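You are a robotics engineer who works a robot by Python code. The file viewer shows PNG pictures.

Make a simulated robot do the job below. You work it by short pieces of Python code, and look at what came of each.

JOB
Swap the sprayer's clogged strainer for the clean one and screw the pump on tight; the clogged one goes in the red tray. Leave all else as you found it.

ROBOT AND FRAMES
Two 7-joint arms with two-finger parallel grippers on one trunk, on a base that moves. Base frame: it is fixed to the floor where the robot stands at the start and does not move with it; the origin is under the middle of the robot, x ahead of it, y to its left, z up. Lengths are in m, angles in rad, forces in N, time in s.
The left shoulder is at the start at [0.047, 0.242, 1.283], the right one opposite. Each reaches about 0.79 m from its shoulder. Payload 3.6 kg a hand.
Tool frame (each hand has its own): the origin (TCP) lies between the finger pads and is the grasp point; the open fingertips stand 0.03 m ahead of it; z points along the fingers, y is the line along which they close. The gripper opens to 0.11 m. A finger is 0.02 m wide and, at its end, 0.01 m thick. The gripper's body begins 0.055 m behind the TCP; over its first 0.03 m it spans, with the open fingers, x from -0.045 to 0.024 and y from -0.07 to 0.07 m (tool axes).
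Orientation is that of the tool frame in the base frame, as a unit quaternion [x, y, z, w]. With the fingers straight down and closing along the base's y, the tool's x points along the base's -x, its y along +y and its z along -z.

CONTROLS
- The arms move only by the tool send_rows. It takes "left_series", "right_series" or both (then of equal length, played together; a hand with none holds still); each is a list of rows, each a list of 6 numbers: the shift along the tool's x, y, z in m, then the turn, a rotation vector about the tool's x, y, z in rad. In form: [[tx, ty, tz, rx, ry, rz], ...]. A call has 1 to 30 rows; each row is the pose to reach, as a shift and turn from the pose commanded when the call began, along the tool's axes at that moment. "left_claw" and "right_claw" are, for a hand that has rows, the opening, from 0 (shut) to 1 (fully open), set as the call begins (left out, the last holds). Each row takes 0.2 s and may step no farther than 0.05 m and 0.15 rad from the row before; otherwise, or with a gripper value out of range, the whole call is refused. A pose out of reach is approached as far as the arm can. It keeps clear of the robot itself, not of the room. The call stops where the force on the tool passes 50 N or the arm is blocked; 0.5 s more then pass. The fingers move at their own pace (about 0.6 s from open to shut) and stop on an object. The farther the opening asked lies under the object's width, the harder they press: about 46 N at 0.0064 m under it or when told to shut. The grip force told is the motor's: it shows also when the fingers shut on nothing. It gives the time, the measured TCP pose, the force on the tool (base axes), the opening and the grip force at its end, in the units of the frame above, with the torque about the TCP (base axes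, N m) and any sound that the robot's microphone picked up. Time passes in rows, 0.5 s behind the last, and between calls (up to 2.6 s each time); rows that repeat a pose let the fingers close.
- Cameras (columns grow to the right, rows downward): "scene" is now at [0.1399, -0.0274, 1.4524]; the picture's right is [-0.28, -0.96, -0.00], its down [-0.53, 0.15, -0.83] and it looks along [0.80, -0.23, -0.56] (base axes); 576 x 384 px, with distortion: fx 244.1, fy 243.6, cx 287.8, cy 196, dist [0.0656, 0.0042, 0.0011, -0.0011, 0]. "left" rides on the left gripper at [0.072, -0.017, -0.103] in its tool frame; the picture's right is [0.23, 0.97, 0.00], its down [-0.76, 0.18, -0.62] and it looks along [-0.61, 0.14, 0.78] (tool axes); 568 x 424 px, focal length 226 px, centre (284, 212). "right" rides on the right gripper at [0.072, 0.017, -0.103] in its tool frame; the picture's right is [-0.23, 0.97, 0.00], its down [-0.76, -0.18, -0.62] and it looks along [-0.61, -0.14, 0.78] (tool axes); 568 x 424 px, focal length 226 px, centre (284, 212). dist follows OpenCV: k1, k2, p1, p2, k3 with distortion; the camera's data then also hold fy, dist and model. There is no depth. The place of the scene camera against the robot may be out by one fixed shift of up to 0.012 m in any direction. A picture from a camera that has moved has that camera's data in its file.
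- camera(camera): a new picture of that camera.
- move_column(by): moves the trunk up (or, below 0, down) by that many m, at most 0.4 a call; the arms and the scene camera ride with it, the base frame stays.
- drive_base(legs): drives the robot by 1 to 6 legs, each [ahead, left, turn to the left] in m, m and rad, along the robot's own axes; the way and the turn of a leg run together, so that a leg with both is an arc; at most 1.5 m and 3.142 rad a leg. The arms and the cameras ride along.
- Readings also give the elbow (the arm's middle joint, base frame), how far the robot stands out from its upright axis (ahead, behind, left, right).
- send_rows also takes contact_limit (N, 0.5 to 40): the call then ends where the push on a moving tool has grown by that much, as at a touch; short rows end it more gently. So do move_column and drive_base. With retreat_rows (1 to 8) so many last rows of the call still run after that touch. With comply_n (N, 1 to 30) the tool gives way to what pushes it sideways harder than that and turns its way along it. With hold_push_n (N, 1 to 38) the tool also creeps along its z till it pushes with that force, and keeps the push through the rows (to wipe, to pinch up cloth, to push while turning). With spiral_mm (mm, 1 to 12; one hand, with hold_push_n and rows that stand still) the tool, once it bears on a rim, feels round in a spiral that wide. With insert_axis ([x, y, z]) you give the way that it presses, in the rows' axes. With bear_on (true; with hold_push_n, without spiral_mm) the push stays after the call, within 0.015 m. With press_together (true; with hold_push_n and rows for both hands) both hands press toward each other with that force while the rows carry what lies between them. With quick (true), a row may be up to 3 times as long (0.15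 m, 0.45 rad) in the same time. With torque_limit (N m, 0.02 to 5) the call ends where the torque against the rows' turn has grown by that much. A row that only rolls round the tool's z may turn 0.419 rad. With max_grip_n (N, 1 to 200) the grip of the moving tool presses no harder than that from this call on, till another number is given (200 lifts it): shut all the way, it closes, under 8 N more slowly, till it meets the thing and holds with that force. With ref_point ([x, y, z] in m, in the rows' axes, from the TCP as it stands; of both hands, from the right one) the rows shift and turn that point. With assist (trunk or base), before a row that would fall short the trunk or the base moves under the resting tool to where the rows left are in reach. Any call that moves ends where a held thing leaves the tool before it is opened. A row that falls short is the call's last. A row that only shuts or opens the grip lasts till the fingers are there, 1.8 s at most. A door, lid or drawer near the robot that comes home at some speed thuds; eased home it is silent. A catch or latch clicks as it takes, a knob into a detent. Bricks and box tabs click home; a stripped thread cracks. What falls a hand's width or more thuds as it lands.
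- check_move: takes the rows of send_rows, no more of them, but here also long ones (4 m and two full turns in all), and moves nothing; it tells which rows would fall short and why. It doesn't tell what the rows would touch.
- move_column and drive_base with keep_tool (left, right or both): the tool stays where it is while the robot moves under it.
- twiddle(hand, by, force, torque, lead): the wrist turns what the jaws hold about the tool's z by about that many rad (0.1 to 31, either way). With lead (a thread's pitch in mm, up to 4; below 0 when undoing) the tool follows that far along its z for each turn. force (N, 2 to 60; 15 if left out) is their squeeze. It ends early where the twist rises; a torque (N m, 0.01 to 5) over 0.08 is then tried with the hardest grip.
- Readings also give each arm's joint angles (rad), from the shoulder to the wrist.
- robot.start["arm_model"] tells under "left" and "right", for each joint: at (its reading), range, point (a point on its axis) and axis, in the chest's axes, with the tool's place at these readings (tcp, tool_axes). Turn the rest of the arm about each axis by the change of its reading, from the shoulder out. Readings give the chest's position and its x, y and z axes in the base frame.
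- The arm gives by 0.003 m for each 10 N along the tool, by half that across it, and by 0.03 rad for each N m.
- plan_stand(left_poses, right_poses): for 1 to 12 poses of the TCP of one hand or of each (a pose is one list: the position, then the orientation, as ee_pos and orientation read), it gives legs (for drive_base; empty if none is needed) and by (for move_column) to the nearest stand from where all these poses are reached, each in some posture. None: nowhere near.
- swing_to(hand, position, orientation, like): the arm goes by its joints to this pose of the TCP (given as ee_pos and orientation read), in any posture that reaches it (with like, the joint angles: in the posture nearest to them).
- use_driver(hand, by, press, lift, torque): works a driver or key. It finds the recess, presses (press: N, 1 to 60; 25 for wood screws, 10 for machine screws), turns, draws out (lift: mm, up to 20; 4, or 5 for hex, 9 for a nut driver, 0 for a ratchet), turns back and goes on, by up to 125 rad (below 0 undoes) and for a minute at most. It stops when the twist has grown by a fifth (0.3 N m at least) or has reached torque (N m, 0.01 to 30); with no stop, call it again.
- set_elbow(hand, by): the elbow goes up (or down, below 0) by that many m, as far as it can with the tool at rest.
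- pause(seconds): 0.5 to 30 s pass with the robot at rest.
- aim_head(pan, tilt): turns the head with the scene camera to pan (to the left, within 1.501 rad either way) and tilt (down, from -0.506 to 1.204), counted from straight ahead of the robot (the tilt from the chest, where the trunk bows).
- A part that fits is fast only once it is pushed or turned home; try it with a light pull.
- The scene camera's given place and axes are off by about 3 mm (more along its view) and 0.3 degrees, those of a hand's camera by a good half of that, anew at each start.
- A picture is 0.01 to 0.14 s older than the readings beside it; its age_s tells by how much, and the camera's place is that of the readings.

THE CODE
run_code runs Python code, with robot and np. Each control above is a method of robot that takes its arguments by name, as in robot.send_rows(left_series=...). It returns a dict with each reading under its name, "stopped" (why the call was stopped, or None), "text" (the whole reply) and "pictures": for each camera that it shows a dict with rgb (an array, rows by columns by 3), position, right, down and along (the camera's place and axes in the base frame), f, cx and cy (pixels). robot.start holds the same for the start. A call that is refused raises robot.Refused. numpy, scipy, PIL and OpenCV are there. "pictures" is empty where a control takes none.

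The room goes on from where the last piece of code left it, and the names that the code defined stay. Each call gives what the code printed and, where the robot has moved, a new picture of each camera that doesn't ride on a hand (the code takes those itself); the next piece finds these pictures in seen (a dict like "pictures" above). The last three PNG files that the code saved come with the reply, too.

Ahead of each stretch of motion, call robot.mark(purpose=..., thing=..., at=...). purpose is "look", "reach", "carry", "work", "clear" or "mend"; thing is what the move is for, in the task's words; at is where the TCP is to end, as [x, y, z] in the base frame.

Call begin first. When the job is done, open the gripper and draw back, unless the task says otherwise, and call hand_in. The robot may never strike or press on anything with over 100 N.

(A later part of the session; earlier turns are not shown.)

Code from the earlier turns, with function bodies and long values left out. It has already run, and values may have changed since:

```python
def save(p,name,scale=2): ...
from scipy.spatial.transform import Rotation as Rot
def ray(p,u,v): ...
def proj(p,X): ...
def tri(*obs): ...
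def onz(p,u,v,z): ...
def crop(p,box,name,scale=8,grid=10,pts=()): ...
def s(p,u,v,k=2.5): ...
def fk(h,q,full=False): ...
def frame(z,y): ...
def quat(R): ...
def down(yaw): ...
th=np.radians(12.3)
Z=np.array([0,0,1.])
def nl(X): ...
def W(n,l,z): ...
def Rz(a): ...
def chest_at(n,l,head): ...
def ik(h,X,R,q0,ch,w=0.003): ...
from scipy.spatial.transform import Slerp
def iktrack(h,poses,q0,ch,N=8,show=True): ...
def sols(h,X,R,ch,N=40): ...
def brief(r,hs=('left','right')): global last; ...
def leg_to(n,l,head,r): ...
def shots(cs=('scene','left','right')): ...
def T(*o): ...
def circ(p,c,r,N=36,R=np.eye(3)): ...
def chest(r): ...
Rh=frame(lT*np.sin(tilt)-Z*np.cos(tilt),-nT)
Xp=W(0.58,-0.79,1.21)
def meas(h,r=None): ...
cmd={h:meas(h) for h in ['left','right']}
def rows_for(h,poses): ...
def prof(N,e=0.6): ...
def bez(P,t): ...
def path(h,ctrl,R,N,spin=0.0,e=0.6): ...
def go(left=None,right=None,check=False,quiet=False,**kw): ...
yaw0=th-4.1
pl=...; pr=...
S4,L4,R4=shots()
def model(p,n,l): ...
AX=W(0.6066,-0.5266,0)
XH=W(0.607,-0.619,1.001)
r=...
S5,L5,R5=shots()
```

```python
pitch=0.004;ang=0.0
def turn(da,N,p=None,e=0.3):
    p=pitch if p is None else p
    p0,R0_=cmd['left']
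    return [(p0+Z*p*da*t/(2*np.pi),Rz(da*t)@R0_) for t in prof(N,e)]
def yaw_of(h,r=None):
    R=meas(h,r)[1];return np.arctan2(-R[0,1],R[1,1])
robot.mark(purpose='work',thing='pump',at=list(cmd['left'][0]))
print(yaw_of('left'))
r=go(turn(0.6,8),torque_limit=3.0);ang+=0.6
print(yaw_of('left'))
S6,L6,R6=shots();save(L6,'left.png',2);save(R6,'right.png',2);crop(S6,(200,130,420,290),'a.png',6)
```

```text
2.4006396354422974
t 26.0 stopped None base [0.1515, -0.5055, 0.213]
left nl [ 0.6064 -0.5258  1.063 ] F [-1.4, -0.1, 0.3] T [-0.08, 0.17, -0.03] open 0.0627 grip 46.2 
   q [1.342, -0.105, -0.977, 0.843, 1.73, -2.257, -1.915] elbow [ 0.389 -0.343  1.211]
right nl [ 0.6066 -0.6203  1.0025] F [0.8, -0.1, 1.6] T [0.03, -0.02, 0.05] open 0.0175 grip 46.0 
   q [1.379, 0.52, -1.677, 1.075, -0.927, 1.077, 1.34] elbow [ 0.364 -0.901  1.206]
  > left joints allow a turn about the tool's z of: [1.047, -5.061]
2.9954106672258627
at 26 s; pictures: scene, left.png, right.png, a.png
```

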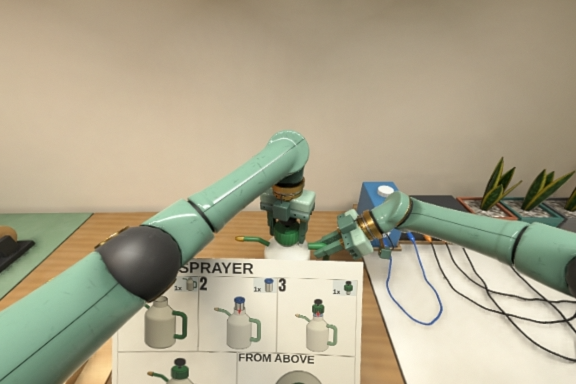

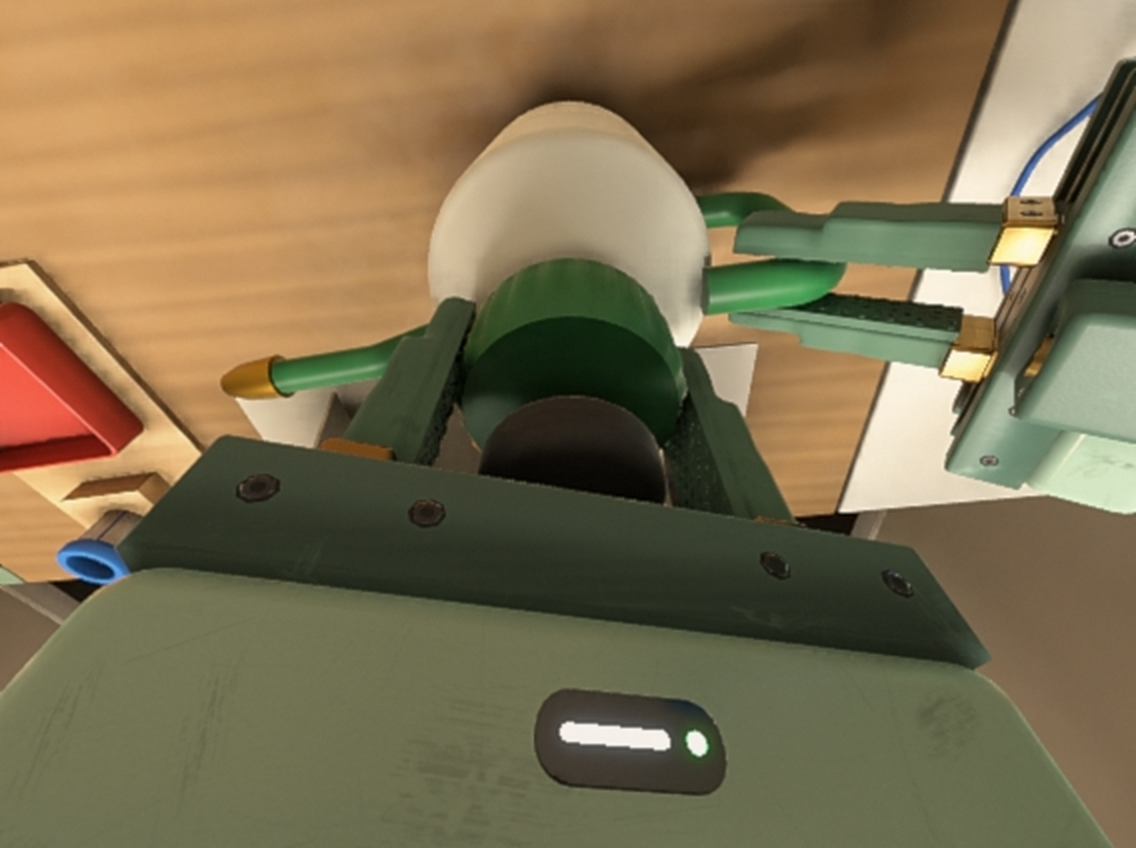

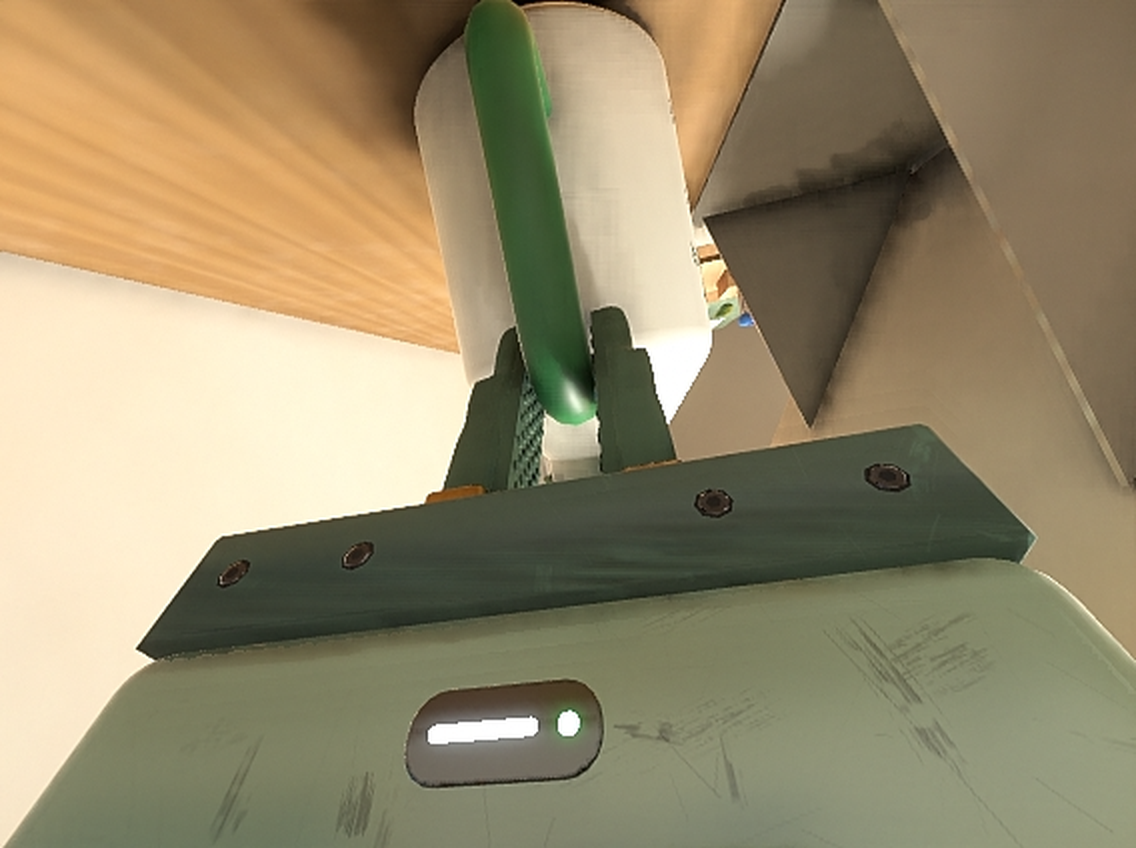

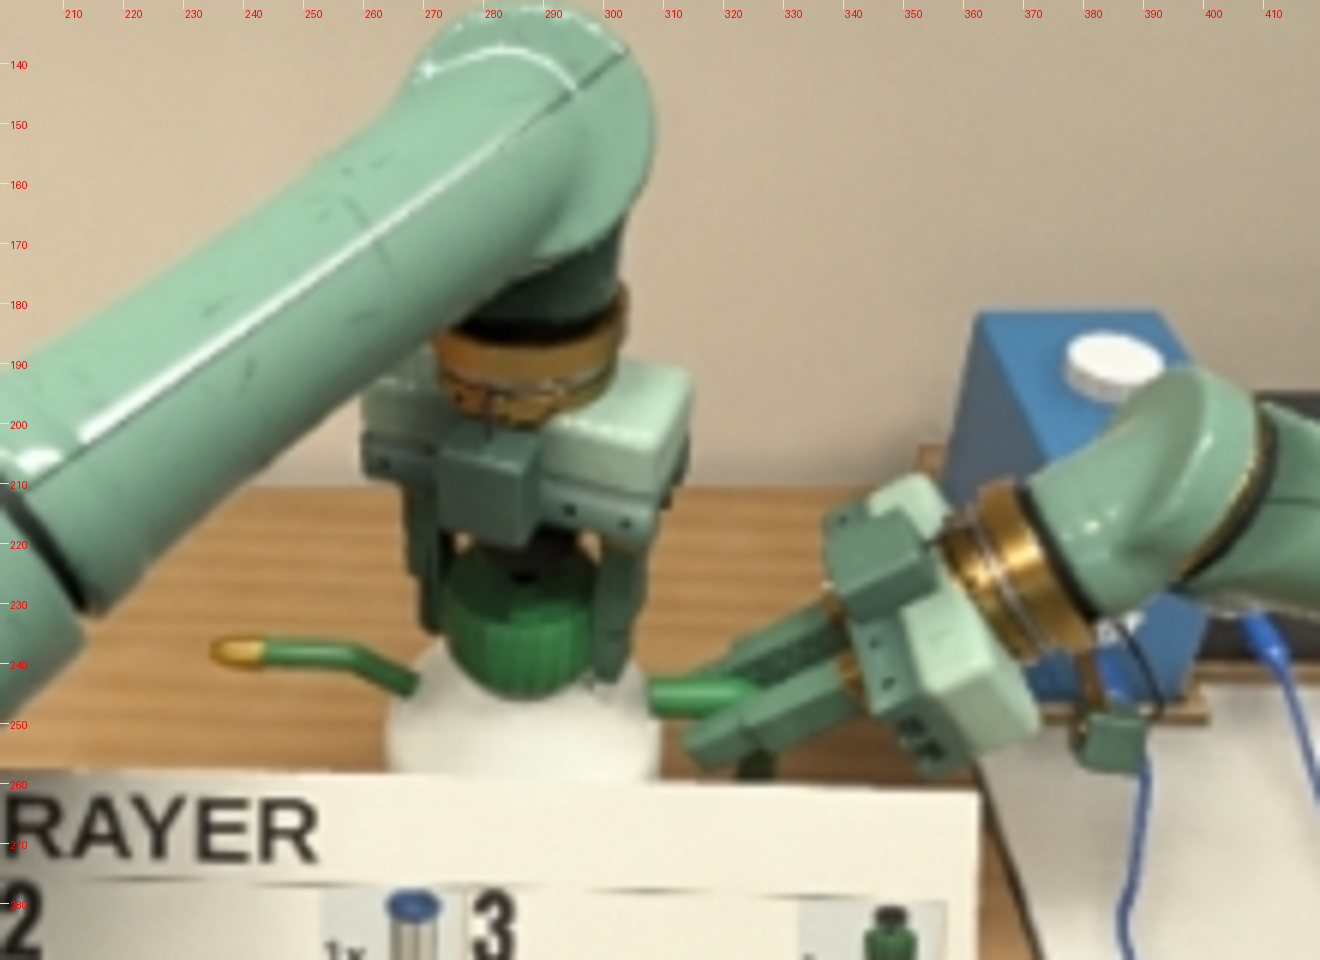

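```python
robot.mark(purpose='work',thing='pump',at=list(cmd['left'][0]+0.003*Z))
try:
    r=go(turn(4.45,17),torque_limit=1.5)
except robot.Refused as ex:
    print(ex);r=go(turn(4.45,30,e=0),torque_limit=1.5)
ang+=4.45
print(yaw_of('left'),nl(cmd['left'][0]))
S7,L7,R7=shots();save(L7,'left.png',2);crop(R7,(190,0,390,260),'right.png',4);crop(S7,(200,130,420,290),'a.png',6)
```

```text
t 29.7 stopped None base [0.1515, -0.5055, 0.213]
left nl [ 0.6071 -0.5257  1.0652] F [-3.4, 1.7, 1.1] T [0.25, 0.05, -0.07] open 0.0627 grip 45.8 
   q [1.489, -0.045, -1.326, 0.838, 1.962, -2.03, 2.478] elbow [ 0.396 -0.329  1.244]
right nl [ 0.6067 -0.6193  1.0012] F [2.3, -0.9, 1.4] T [0.06, 0.13, -0.11] open 0.0175 grip 45.8 
   q [1.379, 0.52, -1.677, 1.075, -0.925, 1.075, 1.344] elbow [ 0.364 -0.901  1.206]
  > left joints allow a turn about the tool's z of: [5.411, -0.524]
1.1649193421871153 [ 0.6066 -0.5266  1.0642]
at 30 s; pictures: scene, left.png, right.png, a.png
```

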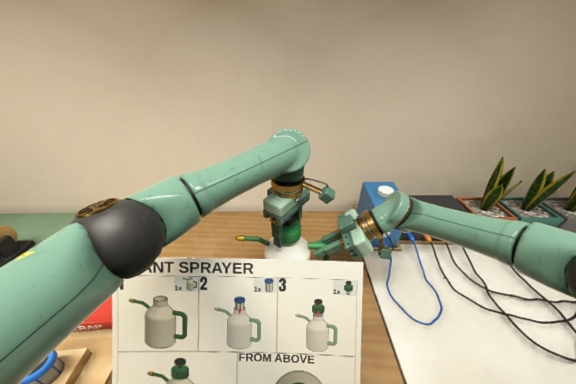

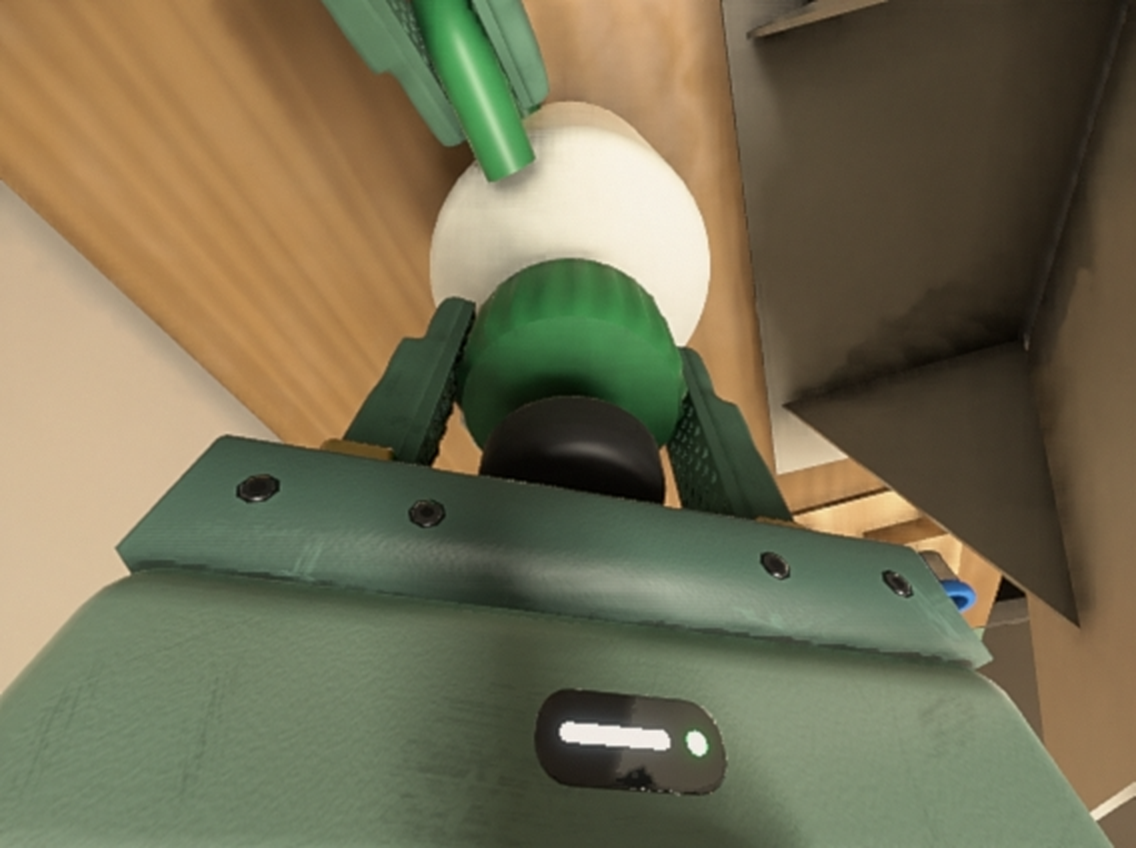

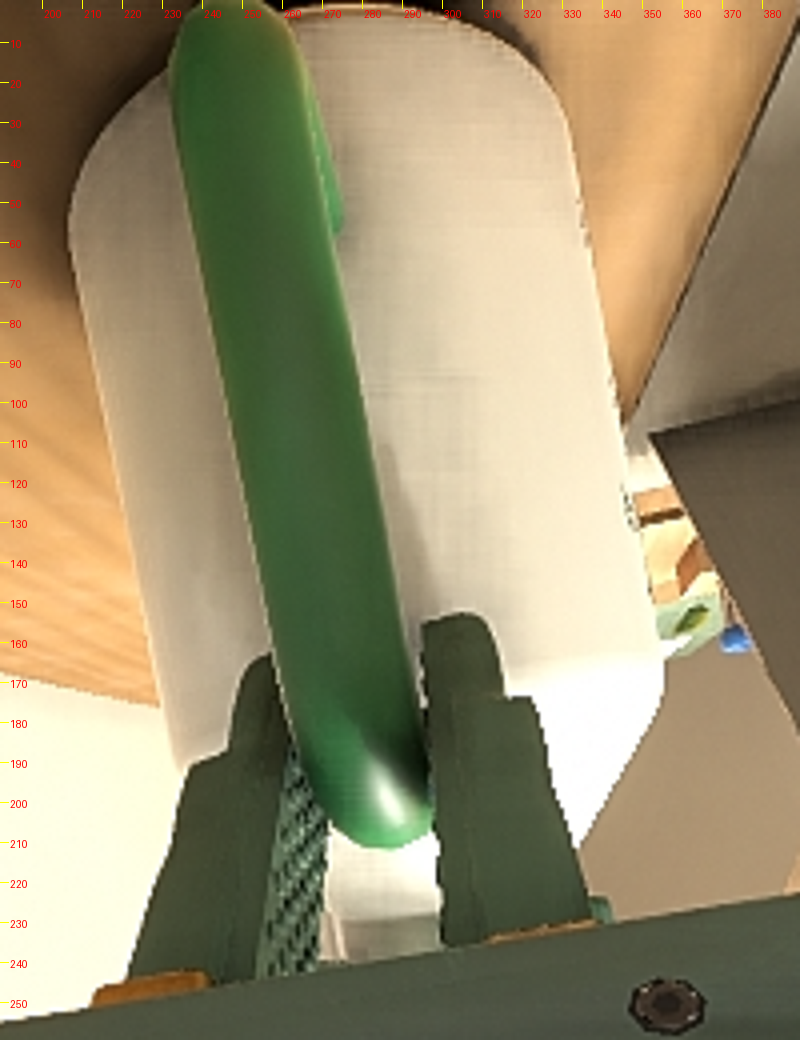

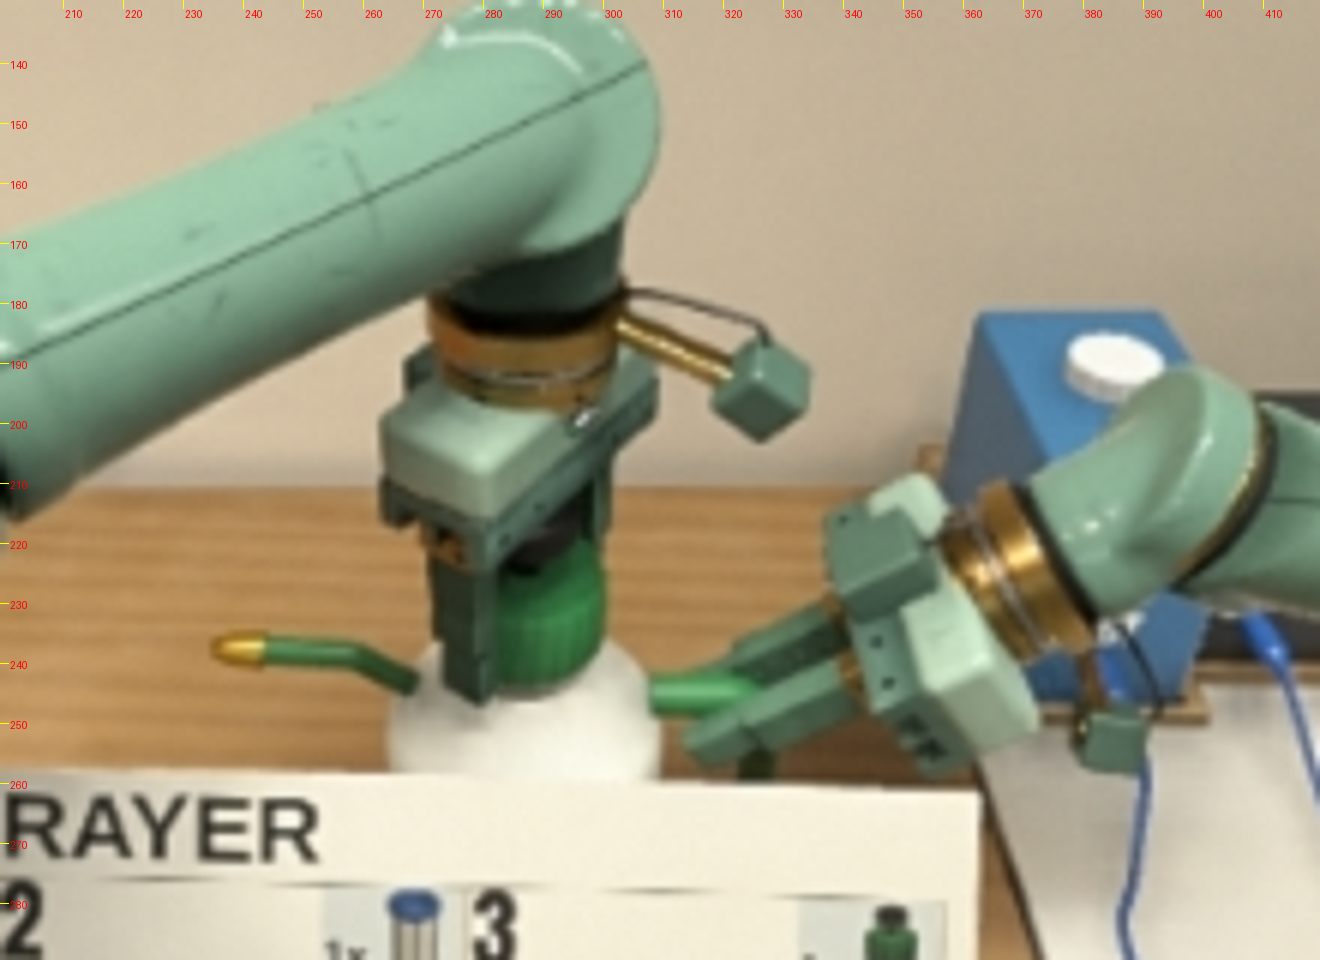

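```python
zc=cmd['left'][0].copy()
pl=path('left',[zc+0.003*Z],None,2);r=go(pl+[pl[-1]]*2)
```

```text
t 30.5 stopped None base [0.1516, -0.5055, 0.213]
left nl [ 0.6064 -0.5263  1.068 ] F [-1.2, 1.1, -5.8] T [0.29, 0.07, -0.05] open 0.0627 grip 45.9 
   q [1.492, -0.049, -1.328, 0.836, 1.965, -2.037, 2.485] elbow [ 0.397 -0.332  1.242]
right nl [ 0.6066 -0.6204  1.0033] F [1.1, -2.6, 3.4] T [0.16, 0.1, -0.05] open 0.0175 grip 46.8 
   q [1.377, 0.524, -1.674, 1.075, -0.923, 1.079, 1.34] elbow [ 0.365 -0.899  1.205]
  > left_mean force: [-1.18, 1.47, -6.74]
  > right_mean force: [0.7, -1.87, 2.87]
  > left joints allow a turn about the tool's z of: [5.411, -0.524]
at 31 s; pictures: scene
```

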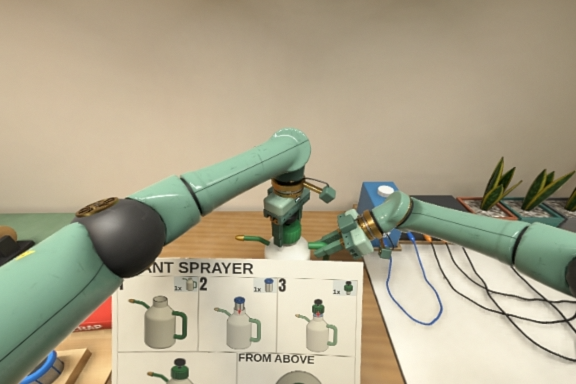

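```python
robot.mark(purpose='work',thing='pump',at=list(zc+0.003*Z))
r=go(path('left',[zc],None,1))
r=go([cmd['left']]+turn(-5.05,15,p=0,e=0.4),left_claw=0.72)
r=go([cmd['left']],left_claw=0)
r=go(turn(5.05,19),torque_limit=1.5);ang+=5.05
zc=cmd['left'][0].copy()
if r['stopped'] is None:
    pl=path('left',[zc+0.0025*Z],None,2);r=go(pl+[pl[-1]]*2)
S8,L8,R8=shots();save(L8,'left.png',2);crop(S8,(200,130,420,290),'a.png',6)
```

```text
t 31.3 stopped None base [0.1516, -0.5055, 0.213]
left nl [ 0.6081 -0.5271  1.0668] F [-2.1, 2.0, -1.6] T [0.25, 0.07, -0.07] open 0.0627 grip 46.1 
   q [1.491, -0.049, -1.326, 0.831, 1.962, -2.032, 2.477] elbow [ 0.394 -0.329  1.24 ]
right nl [ 0.6079 -0.6197  1.0013] F [2.7, -1.9, 1.8] T [0.01, 0.08, -0.09] open 0.0175 grip 46.6 
   q [1.377, 0.522, -1.676, 1.073, -0.925, 1.077, 1.342] elbow [ 0.363 -0.902  1.206]
  > left joints allow a turn about the tool's z of: [5.411, -0.524]
t 35.1 stopped None base [0.1516, -0.5055, 0.213]
left nl [ 0.6078 -0.5276  1.067 ] F [0.3, -0.4, 0.1] T [0.01, 0.01, -0.02] open 0.0786 grip 0.0 
   q [1.325, -0.12, -0.909, 0.841, 1.688, -2.299, -2.506] elbow [ 0.386 -0.345  1.204]
right nl [ 0.6076 -0.6191  1.0014] F [0.1, -0.5, 2.0] T [-0.03, -0.01, -0.02] open 0.0175 grip 46.5 
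   q [1.379, 0.52, -1.677, 1.075, -0.927, 1.075, 1.344] elbow [ 0.363 -0.902  1.206]
  > left joints allow a turn about the tool's z of: [0.524, -5.585]
t 36.0 stopped None base [0.1515, -0.5055, 0.213]
left nl [ 0.6076 -0.5279  1.0666] F [-2.5, -0.6, 1.2] T [-0.05, -0.02, 0.02] open 0.0623 grip 46.0 
   q [1.326, -0.124, -0.909, 0.836, 1.686, -2.297, -2.506] elbow [ 0.382 -0.348  1.204]
right nl [ 0.6076 -0.6191  1.0014] F [2.1, -1.2, 1.6] T [0.07, 0.08, -0.17] open 0.0176 grip 45.8 
   q [1.379, 0.522, -1.677, 1.077, -0.927, 1.073, 1.346] elbow [ 0.363 -0.902  1.206]
  > left_mean force: [-0.86, -0.15, 0.24]
  > right_mean force: [0.82, -0.33, 1.94]
  > left joints allow a turn about the tool's z of: [0.524, -5.585]
t 40.2 stopped None base [0.1516, -0.5055, 0.213]
left nl [ 0.6075 -0.5271  1.0688] F [-0.7, 1.2, -1.0] T [0.01, 0.0, -0.04] open 0.0623 grip 45.5 
   q [1.501, -0.038, -1.342, 0.848, 1.983, -2.025, 2.482] elbow [ 0.398 -0.328  1.25 ]
right nl [ 0.6067 -0.6182  1.0017] F [1.0, 0.2, 2.2] T [0.05, 0.03, -0.05] open 0.0176 grip 46.2 
   q [1.379, 0.52, -1.677, 1.075, -0.927, 1.075, 1.344] elbow [ 0.363 -0.902  1.206]
  > left joints allow a turn about the tool's z of: [5.585, -0.524]
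t 41.1 stopped None base [0.1516, -0.5055, 0.213]
left nl [ 0.6079 -0.5274  1.0693] F [-0.8, -1.0, -6.0] T [0.06, 0.04, 0.0] open 0.0623 grip 45.8 
   q [1.503, -0.042, -1.342, 0.841, 1.984, -2.03, 2.482] elbow [ 0.396 -0.328  1.246]
right nl [ 0.6071 -0.6183  1.0018] F [0.4, 1.7, 2.5] T [0.11, 0.05, -0.09] open 0.0175 grip 45.6 
   q [1.377, 0.52, -1.674, 1.075, -0.923, 1.075, 1.342] elbow [ 0.363 -0.902  1.206]
  > left_mean force: [-0.23, -0.6, -5.36]
  > right_mean force: [0.02, 1.22, 2.36]
  > left joints allow a turn about the tool's z of: [5.585, -0.524]
at 41 s; pictures: scene, left.png, a.png
```

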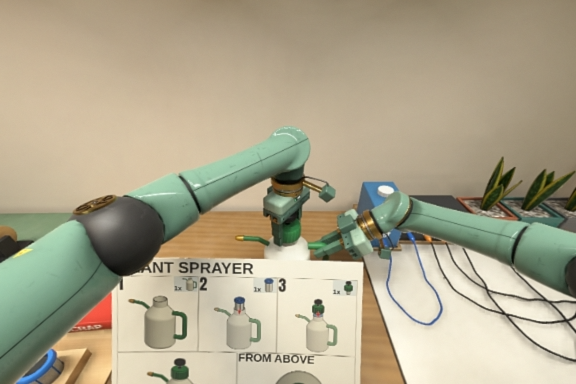

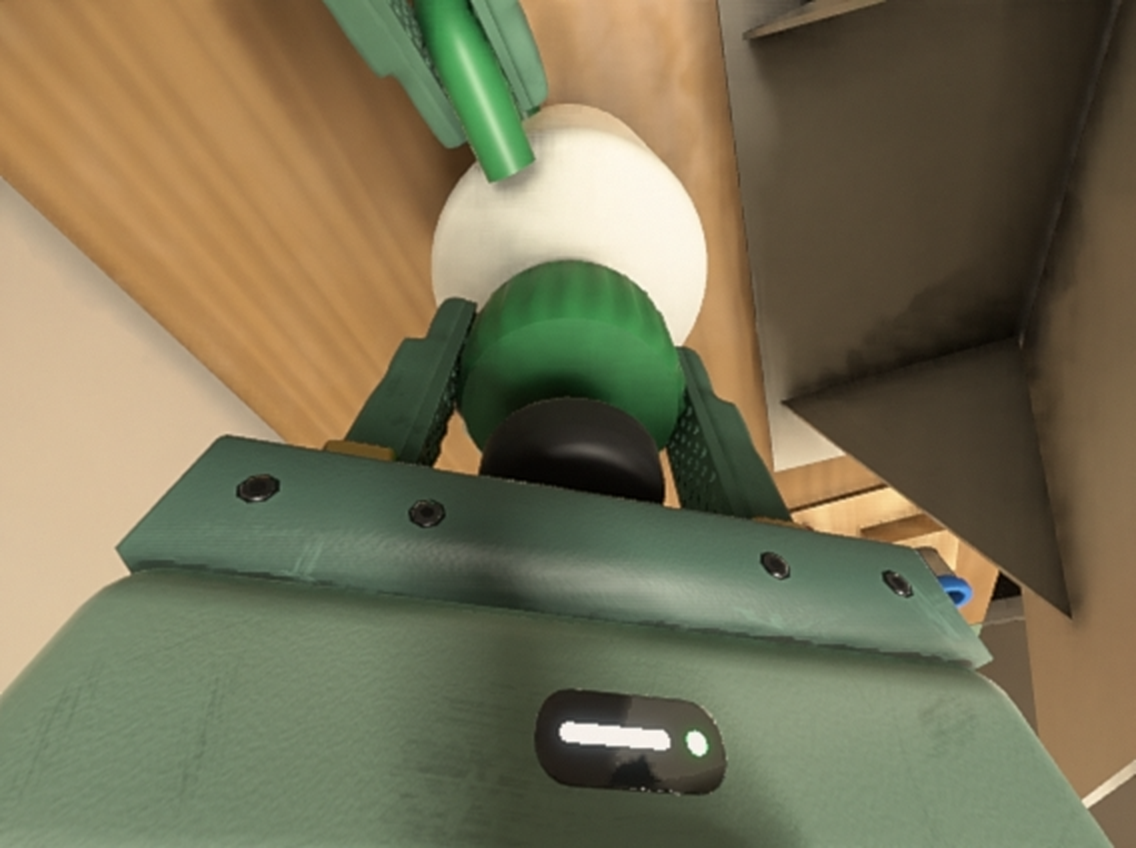

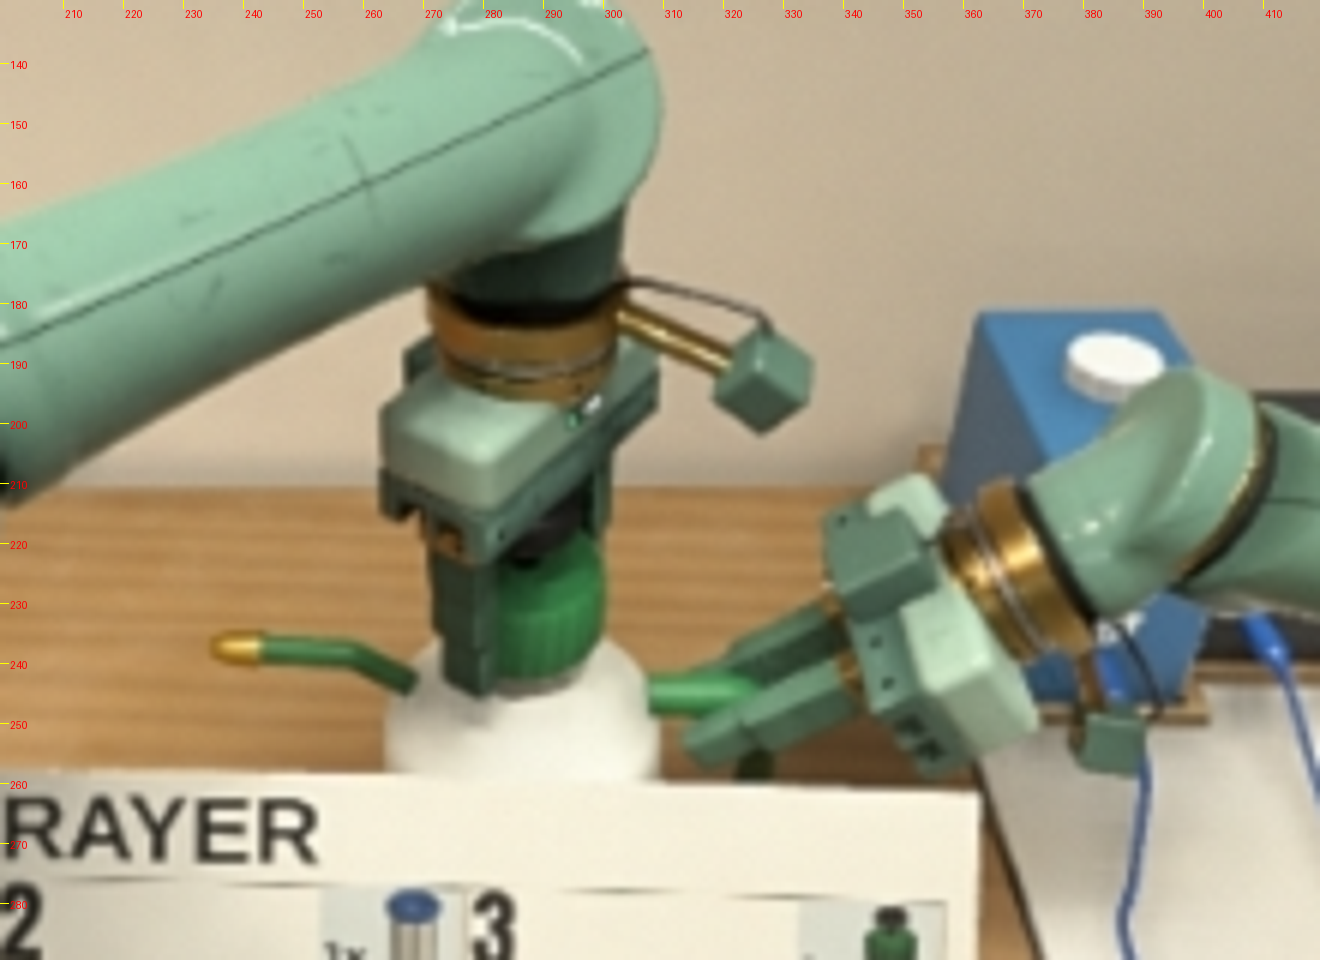

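```python
robot.mark(purpose='work',thing='pump',at=list(zc+0.003*Z))
R_=cmd['left'][1]
pl=[(zc,R_)]+[(zc,Rz(-5.05*t)@R_) for t in prof(15,0.4)]
r=go(pl,left_claw=0.72)
r=go([cmd['left']],left_claw=0)
r=go(turn(5.05,19),torque_limit=1.5);ang+=5.05
zc=cmd['left'][0].copy()
if r['stopped'] is None:
    pl=path('left',[zc+0.0025*Z],None,2);r=go(pl+[pl[-1]]*2)
S8,L8,R8=shots();save(L8,'left.png',2);crop(S8,(200,130,420,290),'a.png',6)
```

```text
t 44.7 stopped None base [0.1516, -0.5055, 0.213]
left nl [ 0.6071 -0.5269  1.0697] F [-0.5, -0.5, 0.0] T [-0.01, -0.01, -0.01] open 0.0791 grip 0.1 
   q [1.326, -0.12, -0.908, 0.85, 1.693, -2.309, -2.496] elbow [ 0.385 -0.348  1.205]
right nl [ 0.6069 -0.6185  1.0016] F [0.4, 0.2, 2.7] T [0.05, -0.03, -0.03] open 0.0175 grip 46.0 
   q [1.377, 0.52, -1.676, 1.075, -0.925, 1.073, 1.34] elbow [ 0.363 -0.902  1.206]
  > left joints allow a turn about the tool's z of: [0.524, -5.585]
t 45.7 stopped None base [0.1516, -0.5055, 0.213]
left nl [ 0.6063 -0.5268  1.0684] F [1.1, 0.2, 1.4] T [-0.02, 0.01, 0.03] open 0.0625 grip 46.0 
   q [1.325, -0.119, -0.908, 0.855, 1.696, -2.313, -2.491] elbow [ 0.386 -0.344  1.203]
right nl [ 0.6067 -0.6184  1.0016] F [-0.1, 1.0, 2.2] T [0.07, -0.07, -0.07] open 0.0175 grip 46.1 
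   q [1.377, 0.522, -1.676, 1.077, -0.927, 1.073, 1.342] elbow [ 0.363 -0.902  1.206]
  > left_mean force: [-0.25, 0.24, 1.3]
  > right_mean force: [0.81, 0.56, 2.1]
  > left joints allow a turn about the tool's z of: [0.524, -5.585]
t 49.9 stopped None base [0.1515, -0.5055, 0.213]
left nl [ 0.607  -0.5264  1.0715] F [-0.3, 0.4, 1.5] T [-0.04, 0.14, -0.04] open 0.0625 grip 45.9 
   q [1.497, -0.04, -1.318, 0.848, 1.976, -2.049, 2.494] elbow [ 0.396 -0.329  1.245]
right nl [ 0.6068 -0.6187  1.0017] F [0.6, -0.4, 1.5] T [0.01, -0.03, -0.02] open 0.0175 grip 46.2 
   q [1.381, 0.522, -1.677, 1.079, -0.927, 1.073, 1.346] elbow [ 0.362 -0.901  1.205]
  > left joints allow a turn about the tool's z of: [5.585, -0.524]
t 51.0 stopped None base [0.1516, -0.5055, 0.213]
left nl [ 0.6071 -0.526   1.0731] F [-0.1, 0.0, -5.7] T [0.04, 0.08, 0.02] open 0.0625 grip 45.7 
   q [1.499, -0.04, -1.318, 0.852, 1.976, -2.051, 2.494] elbow [ 0.397 -0.326  1.245]
right nl [ 0.608  -0.6193  1.0008] F [0.1, -0.5, 1.8] T [0.27, -0.01, -0.04] open 0.0175 grip 46.0 
   q [1.379, 0.525, -1.674, 1.086, -0.925, 1.066, 1.347] elbow [ 0.363 -0.899  1.205]
  > left_mean force: [-0.53, -0.14, -5.27]
  > right_mean force: [0.33, 0.37, 1.93]
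  > left joints allow a turn about the tool's z of: [5.585, -0.524]
at 51 s; pictures: scene, left.png, a.png
```

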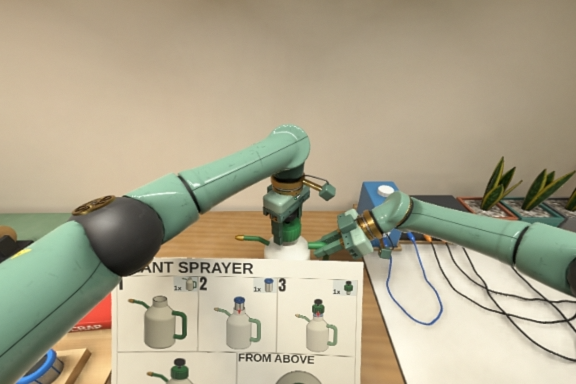

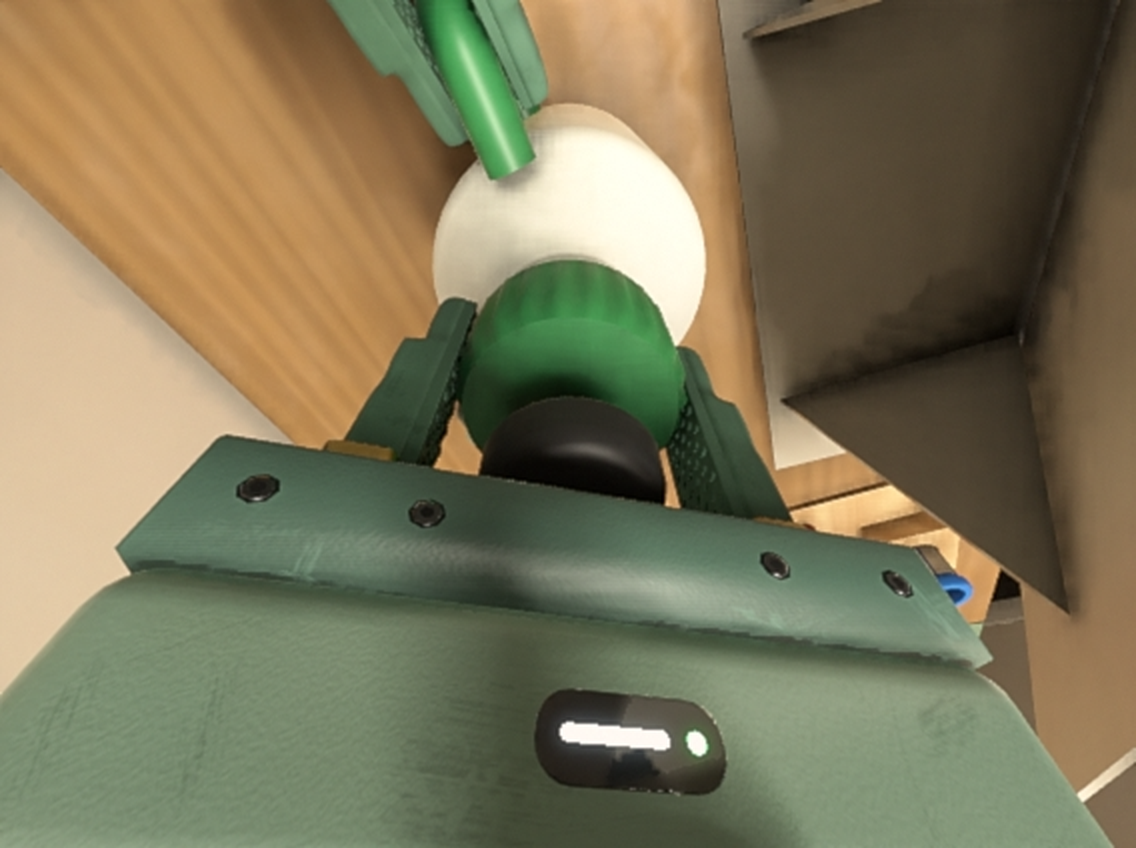

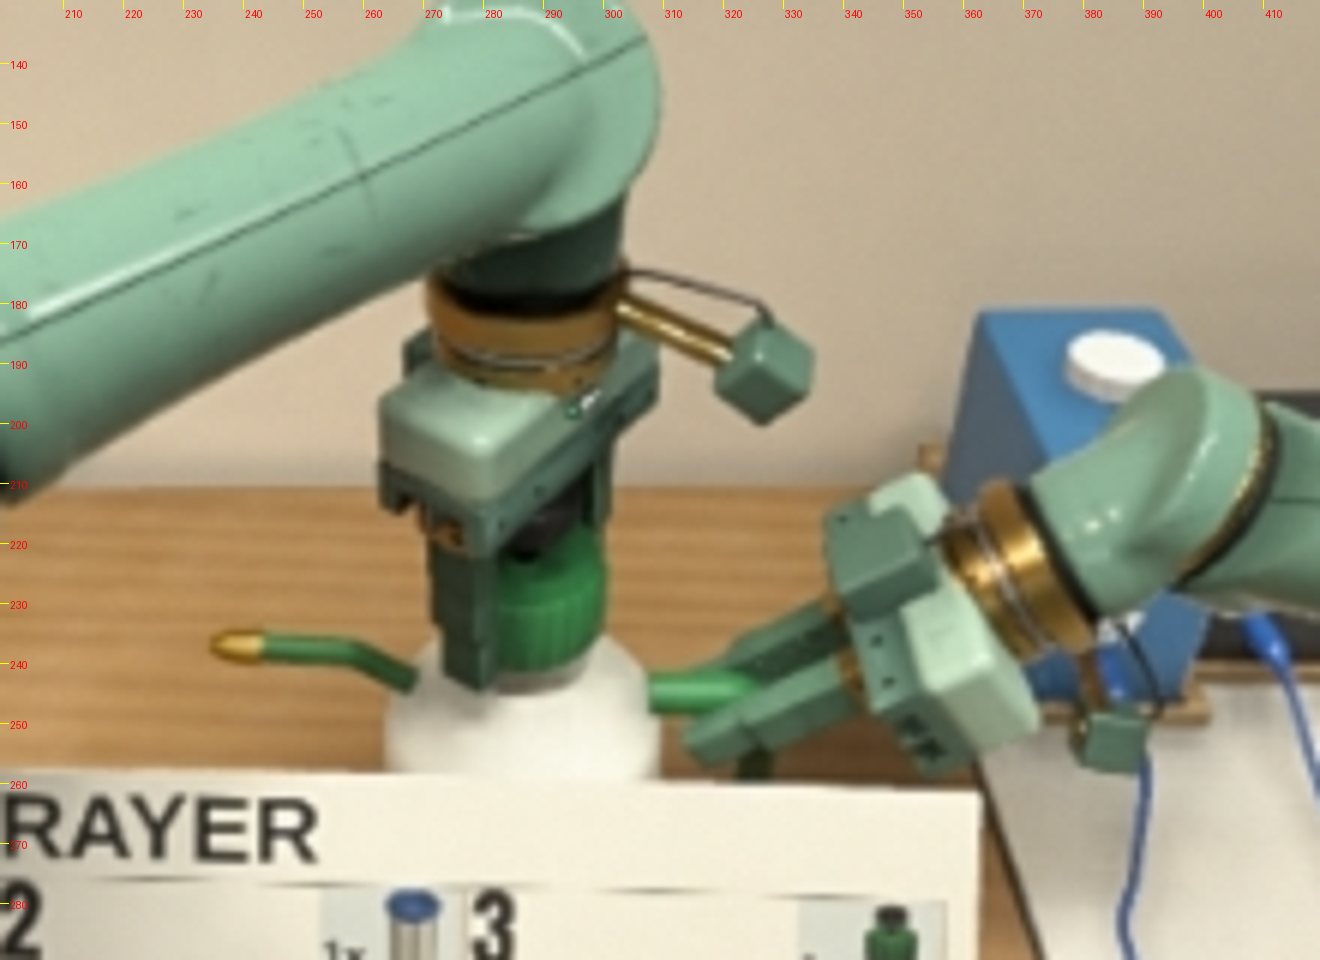

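```python
robot.mark(purpose='work',thing='pump',at=list(zc+0.003*Z))
R_=cmd['left'][1]
pl=[(zc,R_)]+[(zc,Rz(-5.05*t)@R_) for t in prof(15,0.4)]
r=go(pl,left_claw=0.72)
r=go([cmd['left']],left_claw=0)
r=go(turn(5.05,19),torque_limit=1.5);ang+=5.05
zc=cmd['left'][0].copy()
if r['stopped'] is None:
    pl=path('left',[zc+0.0025*Z],None,2);r=go(pl+[pl[-1]]*2)
print(nl(zc))
S8,L8,R8=shots();save(L8,'left.png',2);crop(S8,(200,130,420,290),'a.png',6)
```

```text
t 54.5 stopped None base [0.1516, -0.5055, 0.213]
left nl [ 0.6087 -0.5271  1.0724] F [0.0, -0.2, 0.1] T [-0.04, 0.0, -0.02] open 0.0789 grip 0.1 
   q [1.34, -0.124, -0.918, 0.838, 1.712, -2.314, -2.492] elbow [ 0.388 -0.347  1.208]
right nl [ 0.6078 -0.6192  1.0005] F [0.6, 0.1, 1.8] T [0.05, 0.05, -0.05] open 0.0175 grip 45.9 
   q [1.381, 0.522, -1.677, 1.082, -0.927, 1.068, 1.351] elbow [ 0.367 -0.902  1.205]
  > left joints allow a turn about the tool's z of: [0.524, -5.585]
t 55.5 stopped None base [0.1516, -0.5055, 0.213]
left nl [ 0.609  -0.5267  1.0723] F [-0.1, 0.6, 1.2] T [0.27, 0.11, 0.06] open 0.0627 grip 45.4 
   q [1.342, -0.122, -0.916, 0.838, 1.71, -2.313, -2.494] elbow [ 0.388 -0.347  1.208]
right nl [ 0.6075 -0.6192  1.0006] F [-0.4, 0.1, 1.5] T [-0.11, 0.01, -0.08] open 0.0176 grip 45.7 
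   q [1.381, 0.522, -1.679, 1.08, -0.929, 1.07, 1.353] elbow [ 0.364 -0.901  1.205]
  > left_mean force: [0.6, 0.79, 1.31]
  > right_mean force: [0.5, 0.07, 1.87]
  > left joints allow a turn about the tool's z of: [0.524, -5.585]
t 59.8 stopped None base [0.1516, -0.5055, 0.213]
left nl [ 0.6072 -0.526   1.076 ] F [1.0, 0.0, -1.4] T [0.01, 0.01, -0.03] open 0.0627 grip 46.3 
   q [1.517, -0.035, -1.346, 0.853, 2.002, -2.035, 2.498] elbow [ 0.398 -0.326  1.25 ]
right nl [ 0.6077 -0.6194  1.0005] F [0.1, -0.7, 1.1] T [-0.01, 0.06, -0.05] open 0.0175 grip 45.5 
   q [1.382, 0.524, -1.679, 1.084, -0.929, 1.07, 1.353] elbow [ 0.364 -0.901  1.206]
  > left joints allow a turn about the tool's z of: [5.585, -0.524]
t 60.7 stopped None base [0.1516, -0.5055, 0.213]
left nl [ 0.6073 -0.5268  1.0776] F [-0.9, -0.1, -1.4] T [-0.01, 0.01, 0.0] open 0.0627 grip 46.0 
   q [1.52, -0.037, -1.344, 0.85, 2.007, -2.04, 2.496] elbow [ 0.397 -0.327  1.25 ]
right nl [ 0.6078 -0.6194  1.0005] F [1.0, 0.2, 2.2] T [0.02, 0.06, -0.01] open 0.0175 grip 45.8 
   q [1.382, 0.524, -1.679, 1.084, -0.929, 1.07, 1.353] elbow [ 0.364 -0.901  1.206]
  > left_mean force: [-0.18, -0.16, -0.71]
  > right_mean force: [0.85, -0.16, 1.72]
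  > left joints allow a turn about the tool's z of: [5.585, -0.524]
[ 0.6066 -0.5266  1.0739]
at 61 s; pictures: scene, left.png, a.png
```

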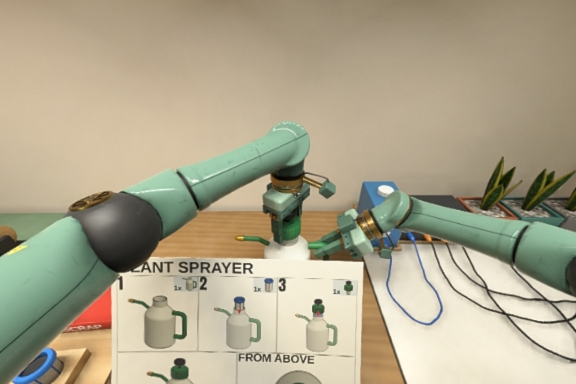

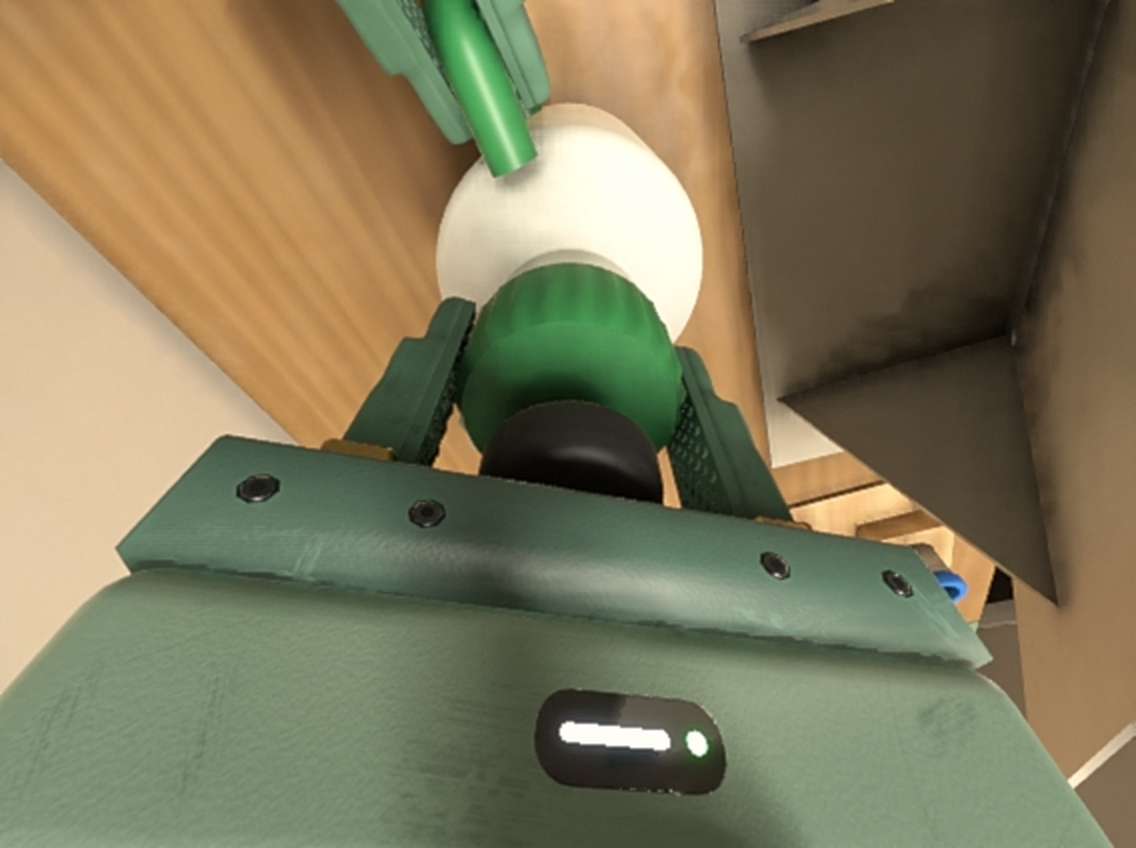

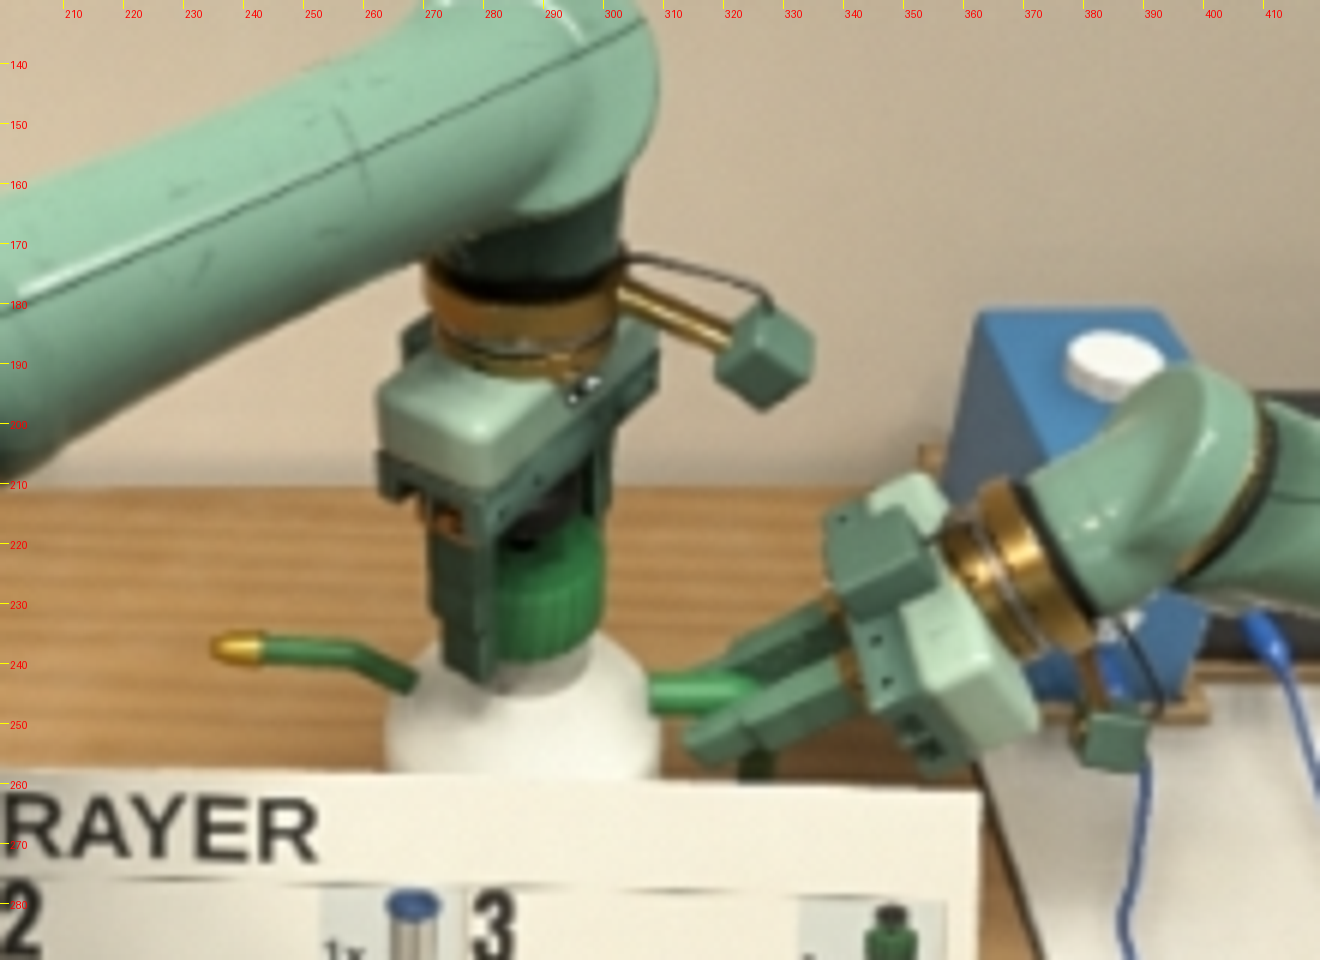

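```python
Pfree=(zc.copy(),cmd['left'][1].copy());Lfree=L8
robot.mark(purpose='carry',thing='pump',at=list(AX+1.165*Z))
r=go(path('left',[AX+1.165*Z],None,10,e=0.8))
S9,L9,R9=shots();crop(L9,(170,20,400,260),'left.png',5);crop(S9,(230,160,350,270),'a.png',10)
```

```text
t 63.0 stopped None base [0.1516, -0.5055, 0.213]
left nl [ 0.6076 -0.5261  1.1675] F [0.1, 0.8, -1.2] T [-0.03, 0.0, 0.02] open 0.0627 grip 46.4 
   q [1.686, -0.056, -1.318, 0.806, 2.22, -2.227, 2.595] elbow [ 0.398 -0.331  1.301]
right nl [ 0.6077 -0.6194  1.0005] F [0.0, 0.4, 1.6] T [0.03, 0.03, -0.02] open 0.0176 grip 46.8 
   q [1.382, 0.524, -1.679, 1.084, -0.929, 1.07, 1.353] elbow [ 0.364 -0.901  1.206]
  > left joints allow a turn about the tool's z of: [5.934, -0.698]
at 63 s; pictures: scene, left.png, a.png
```

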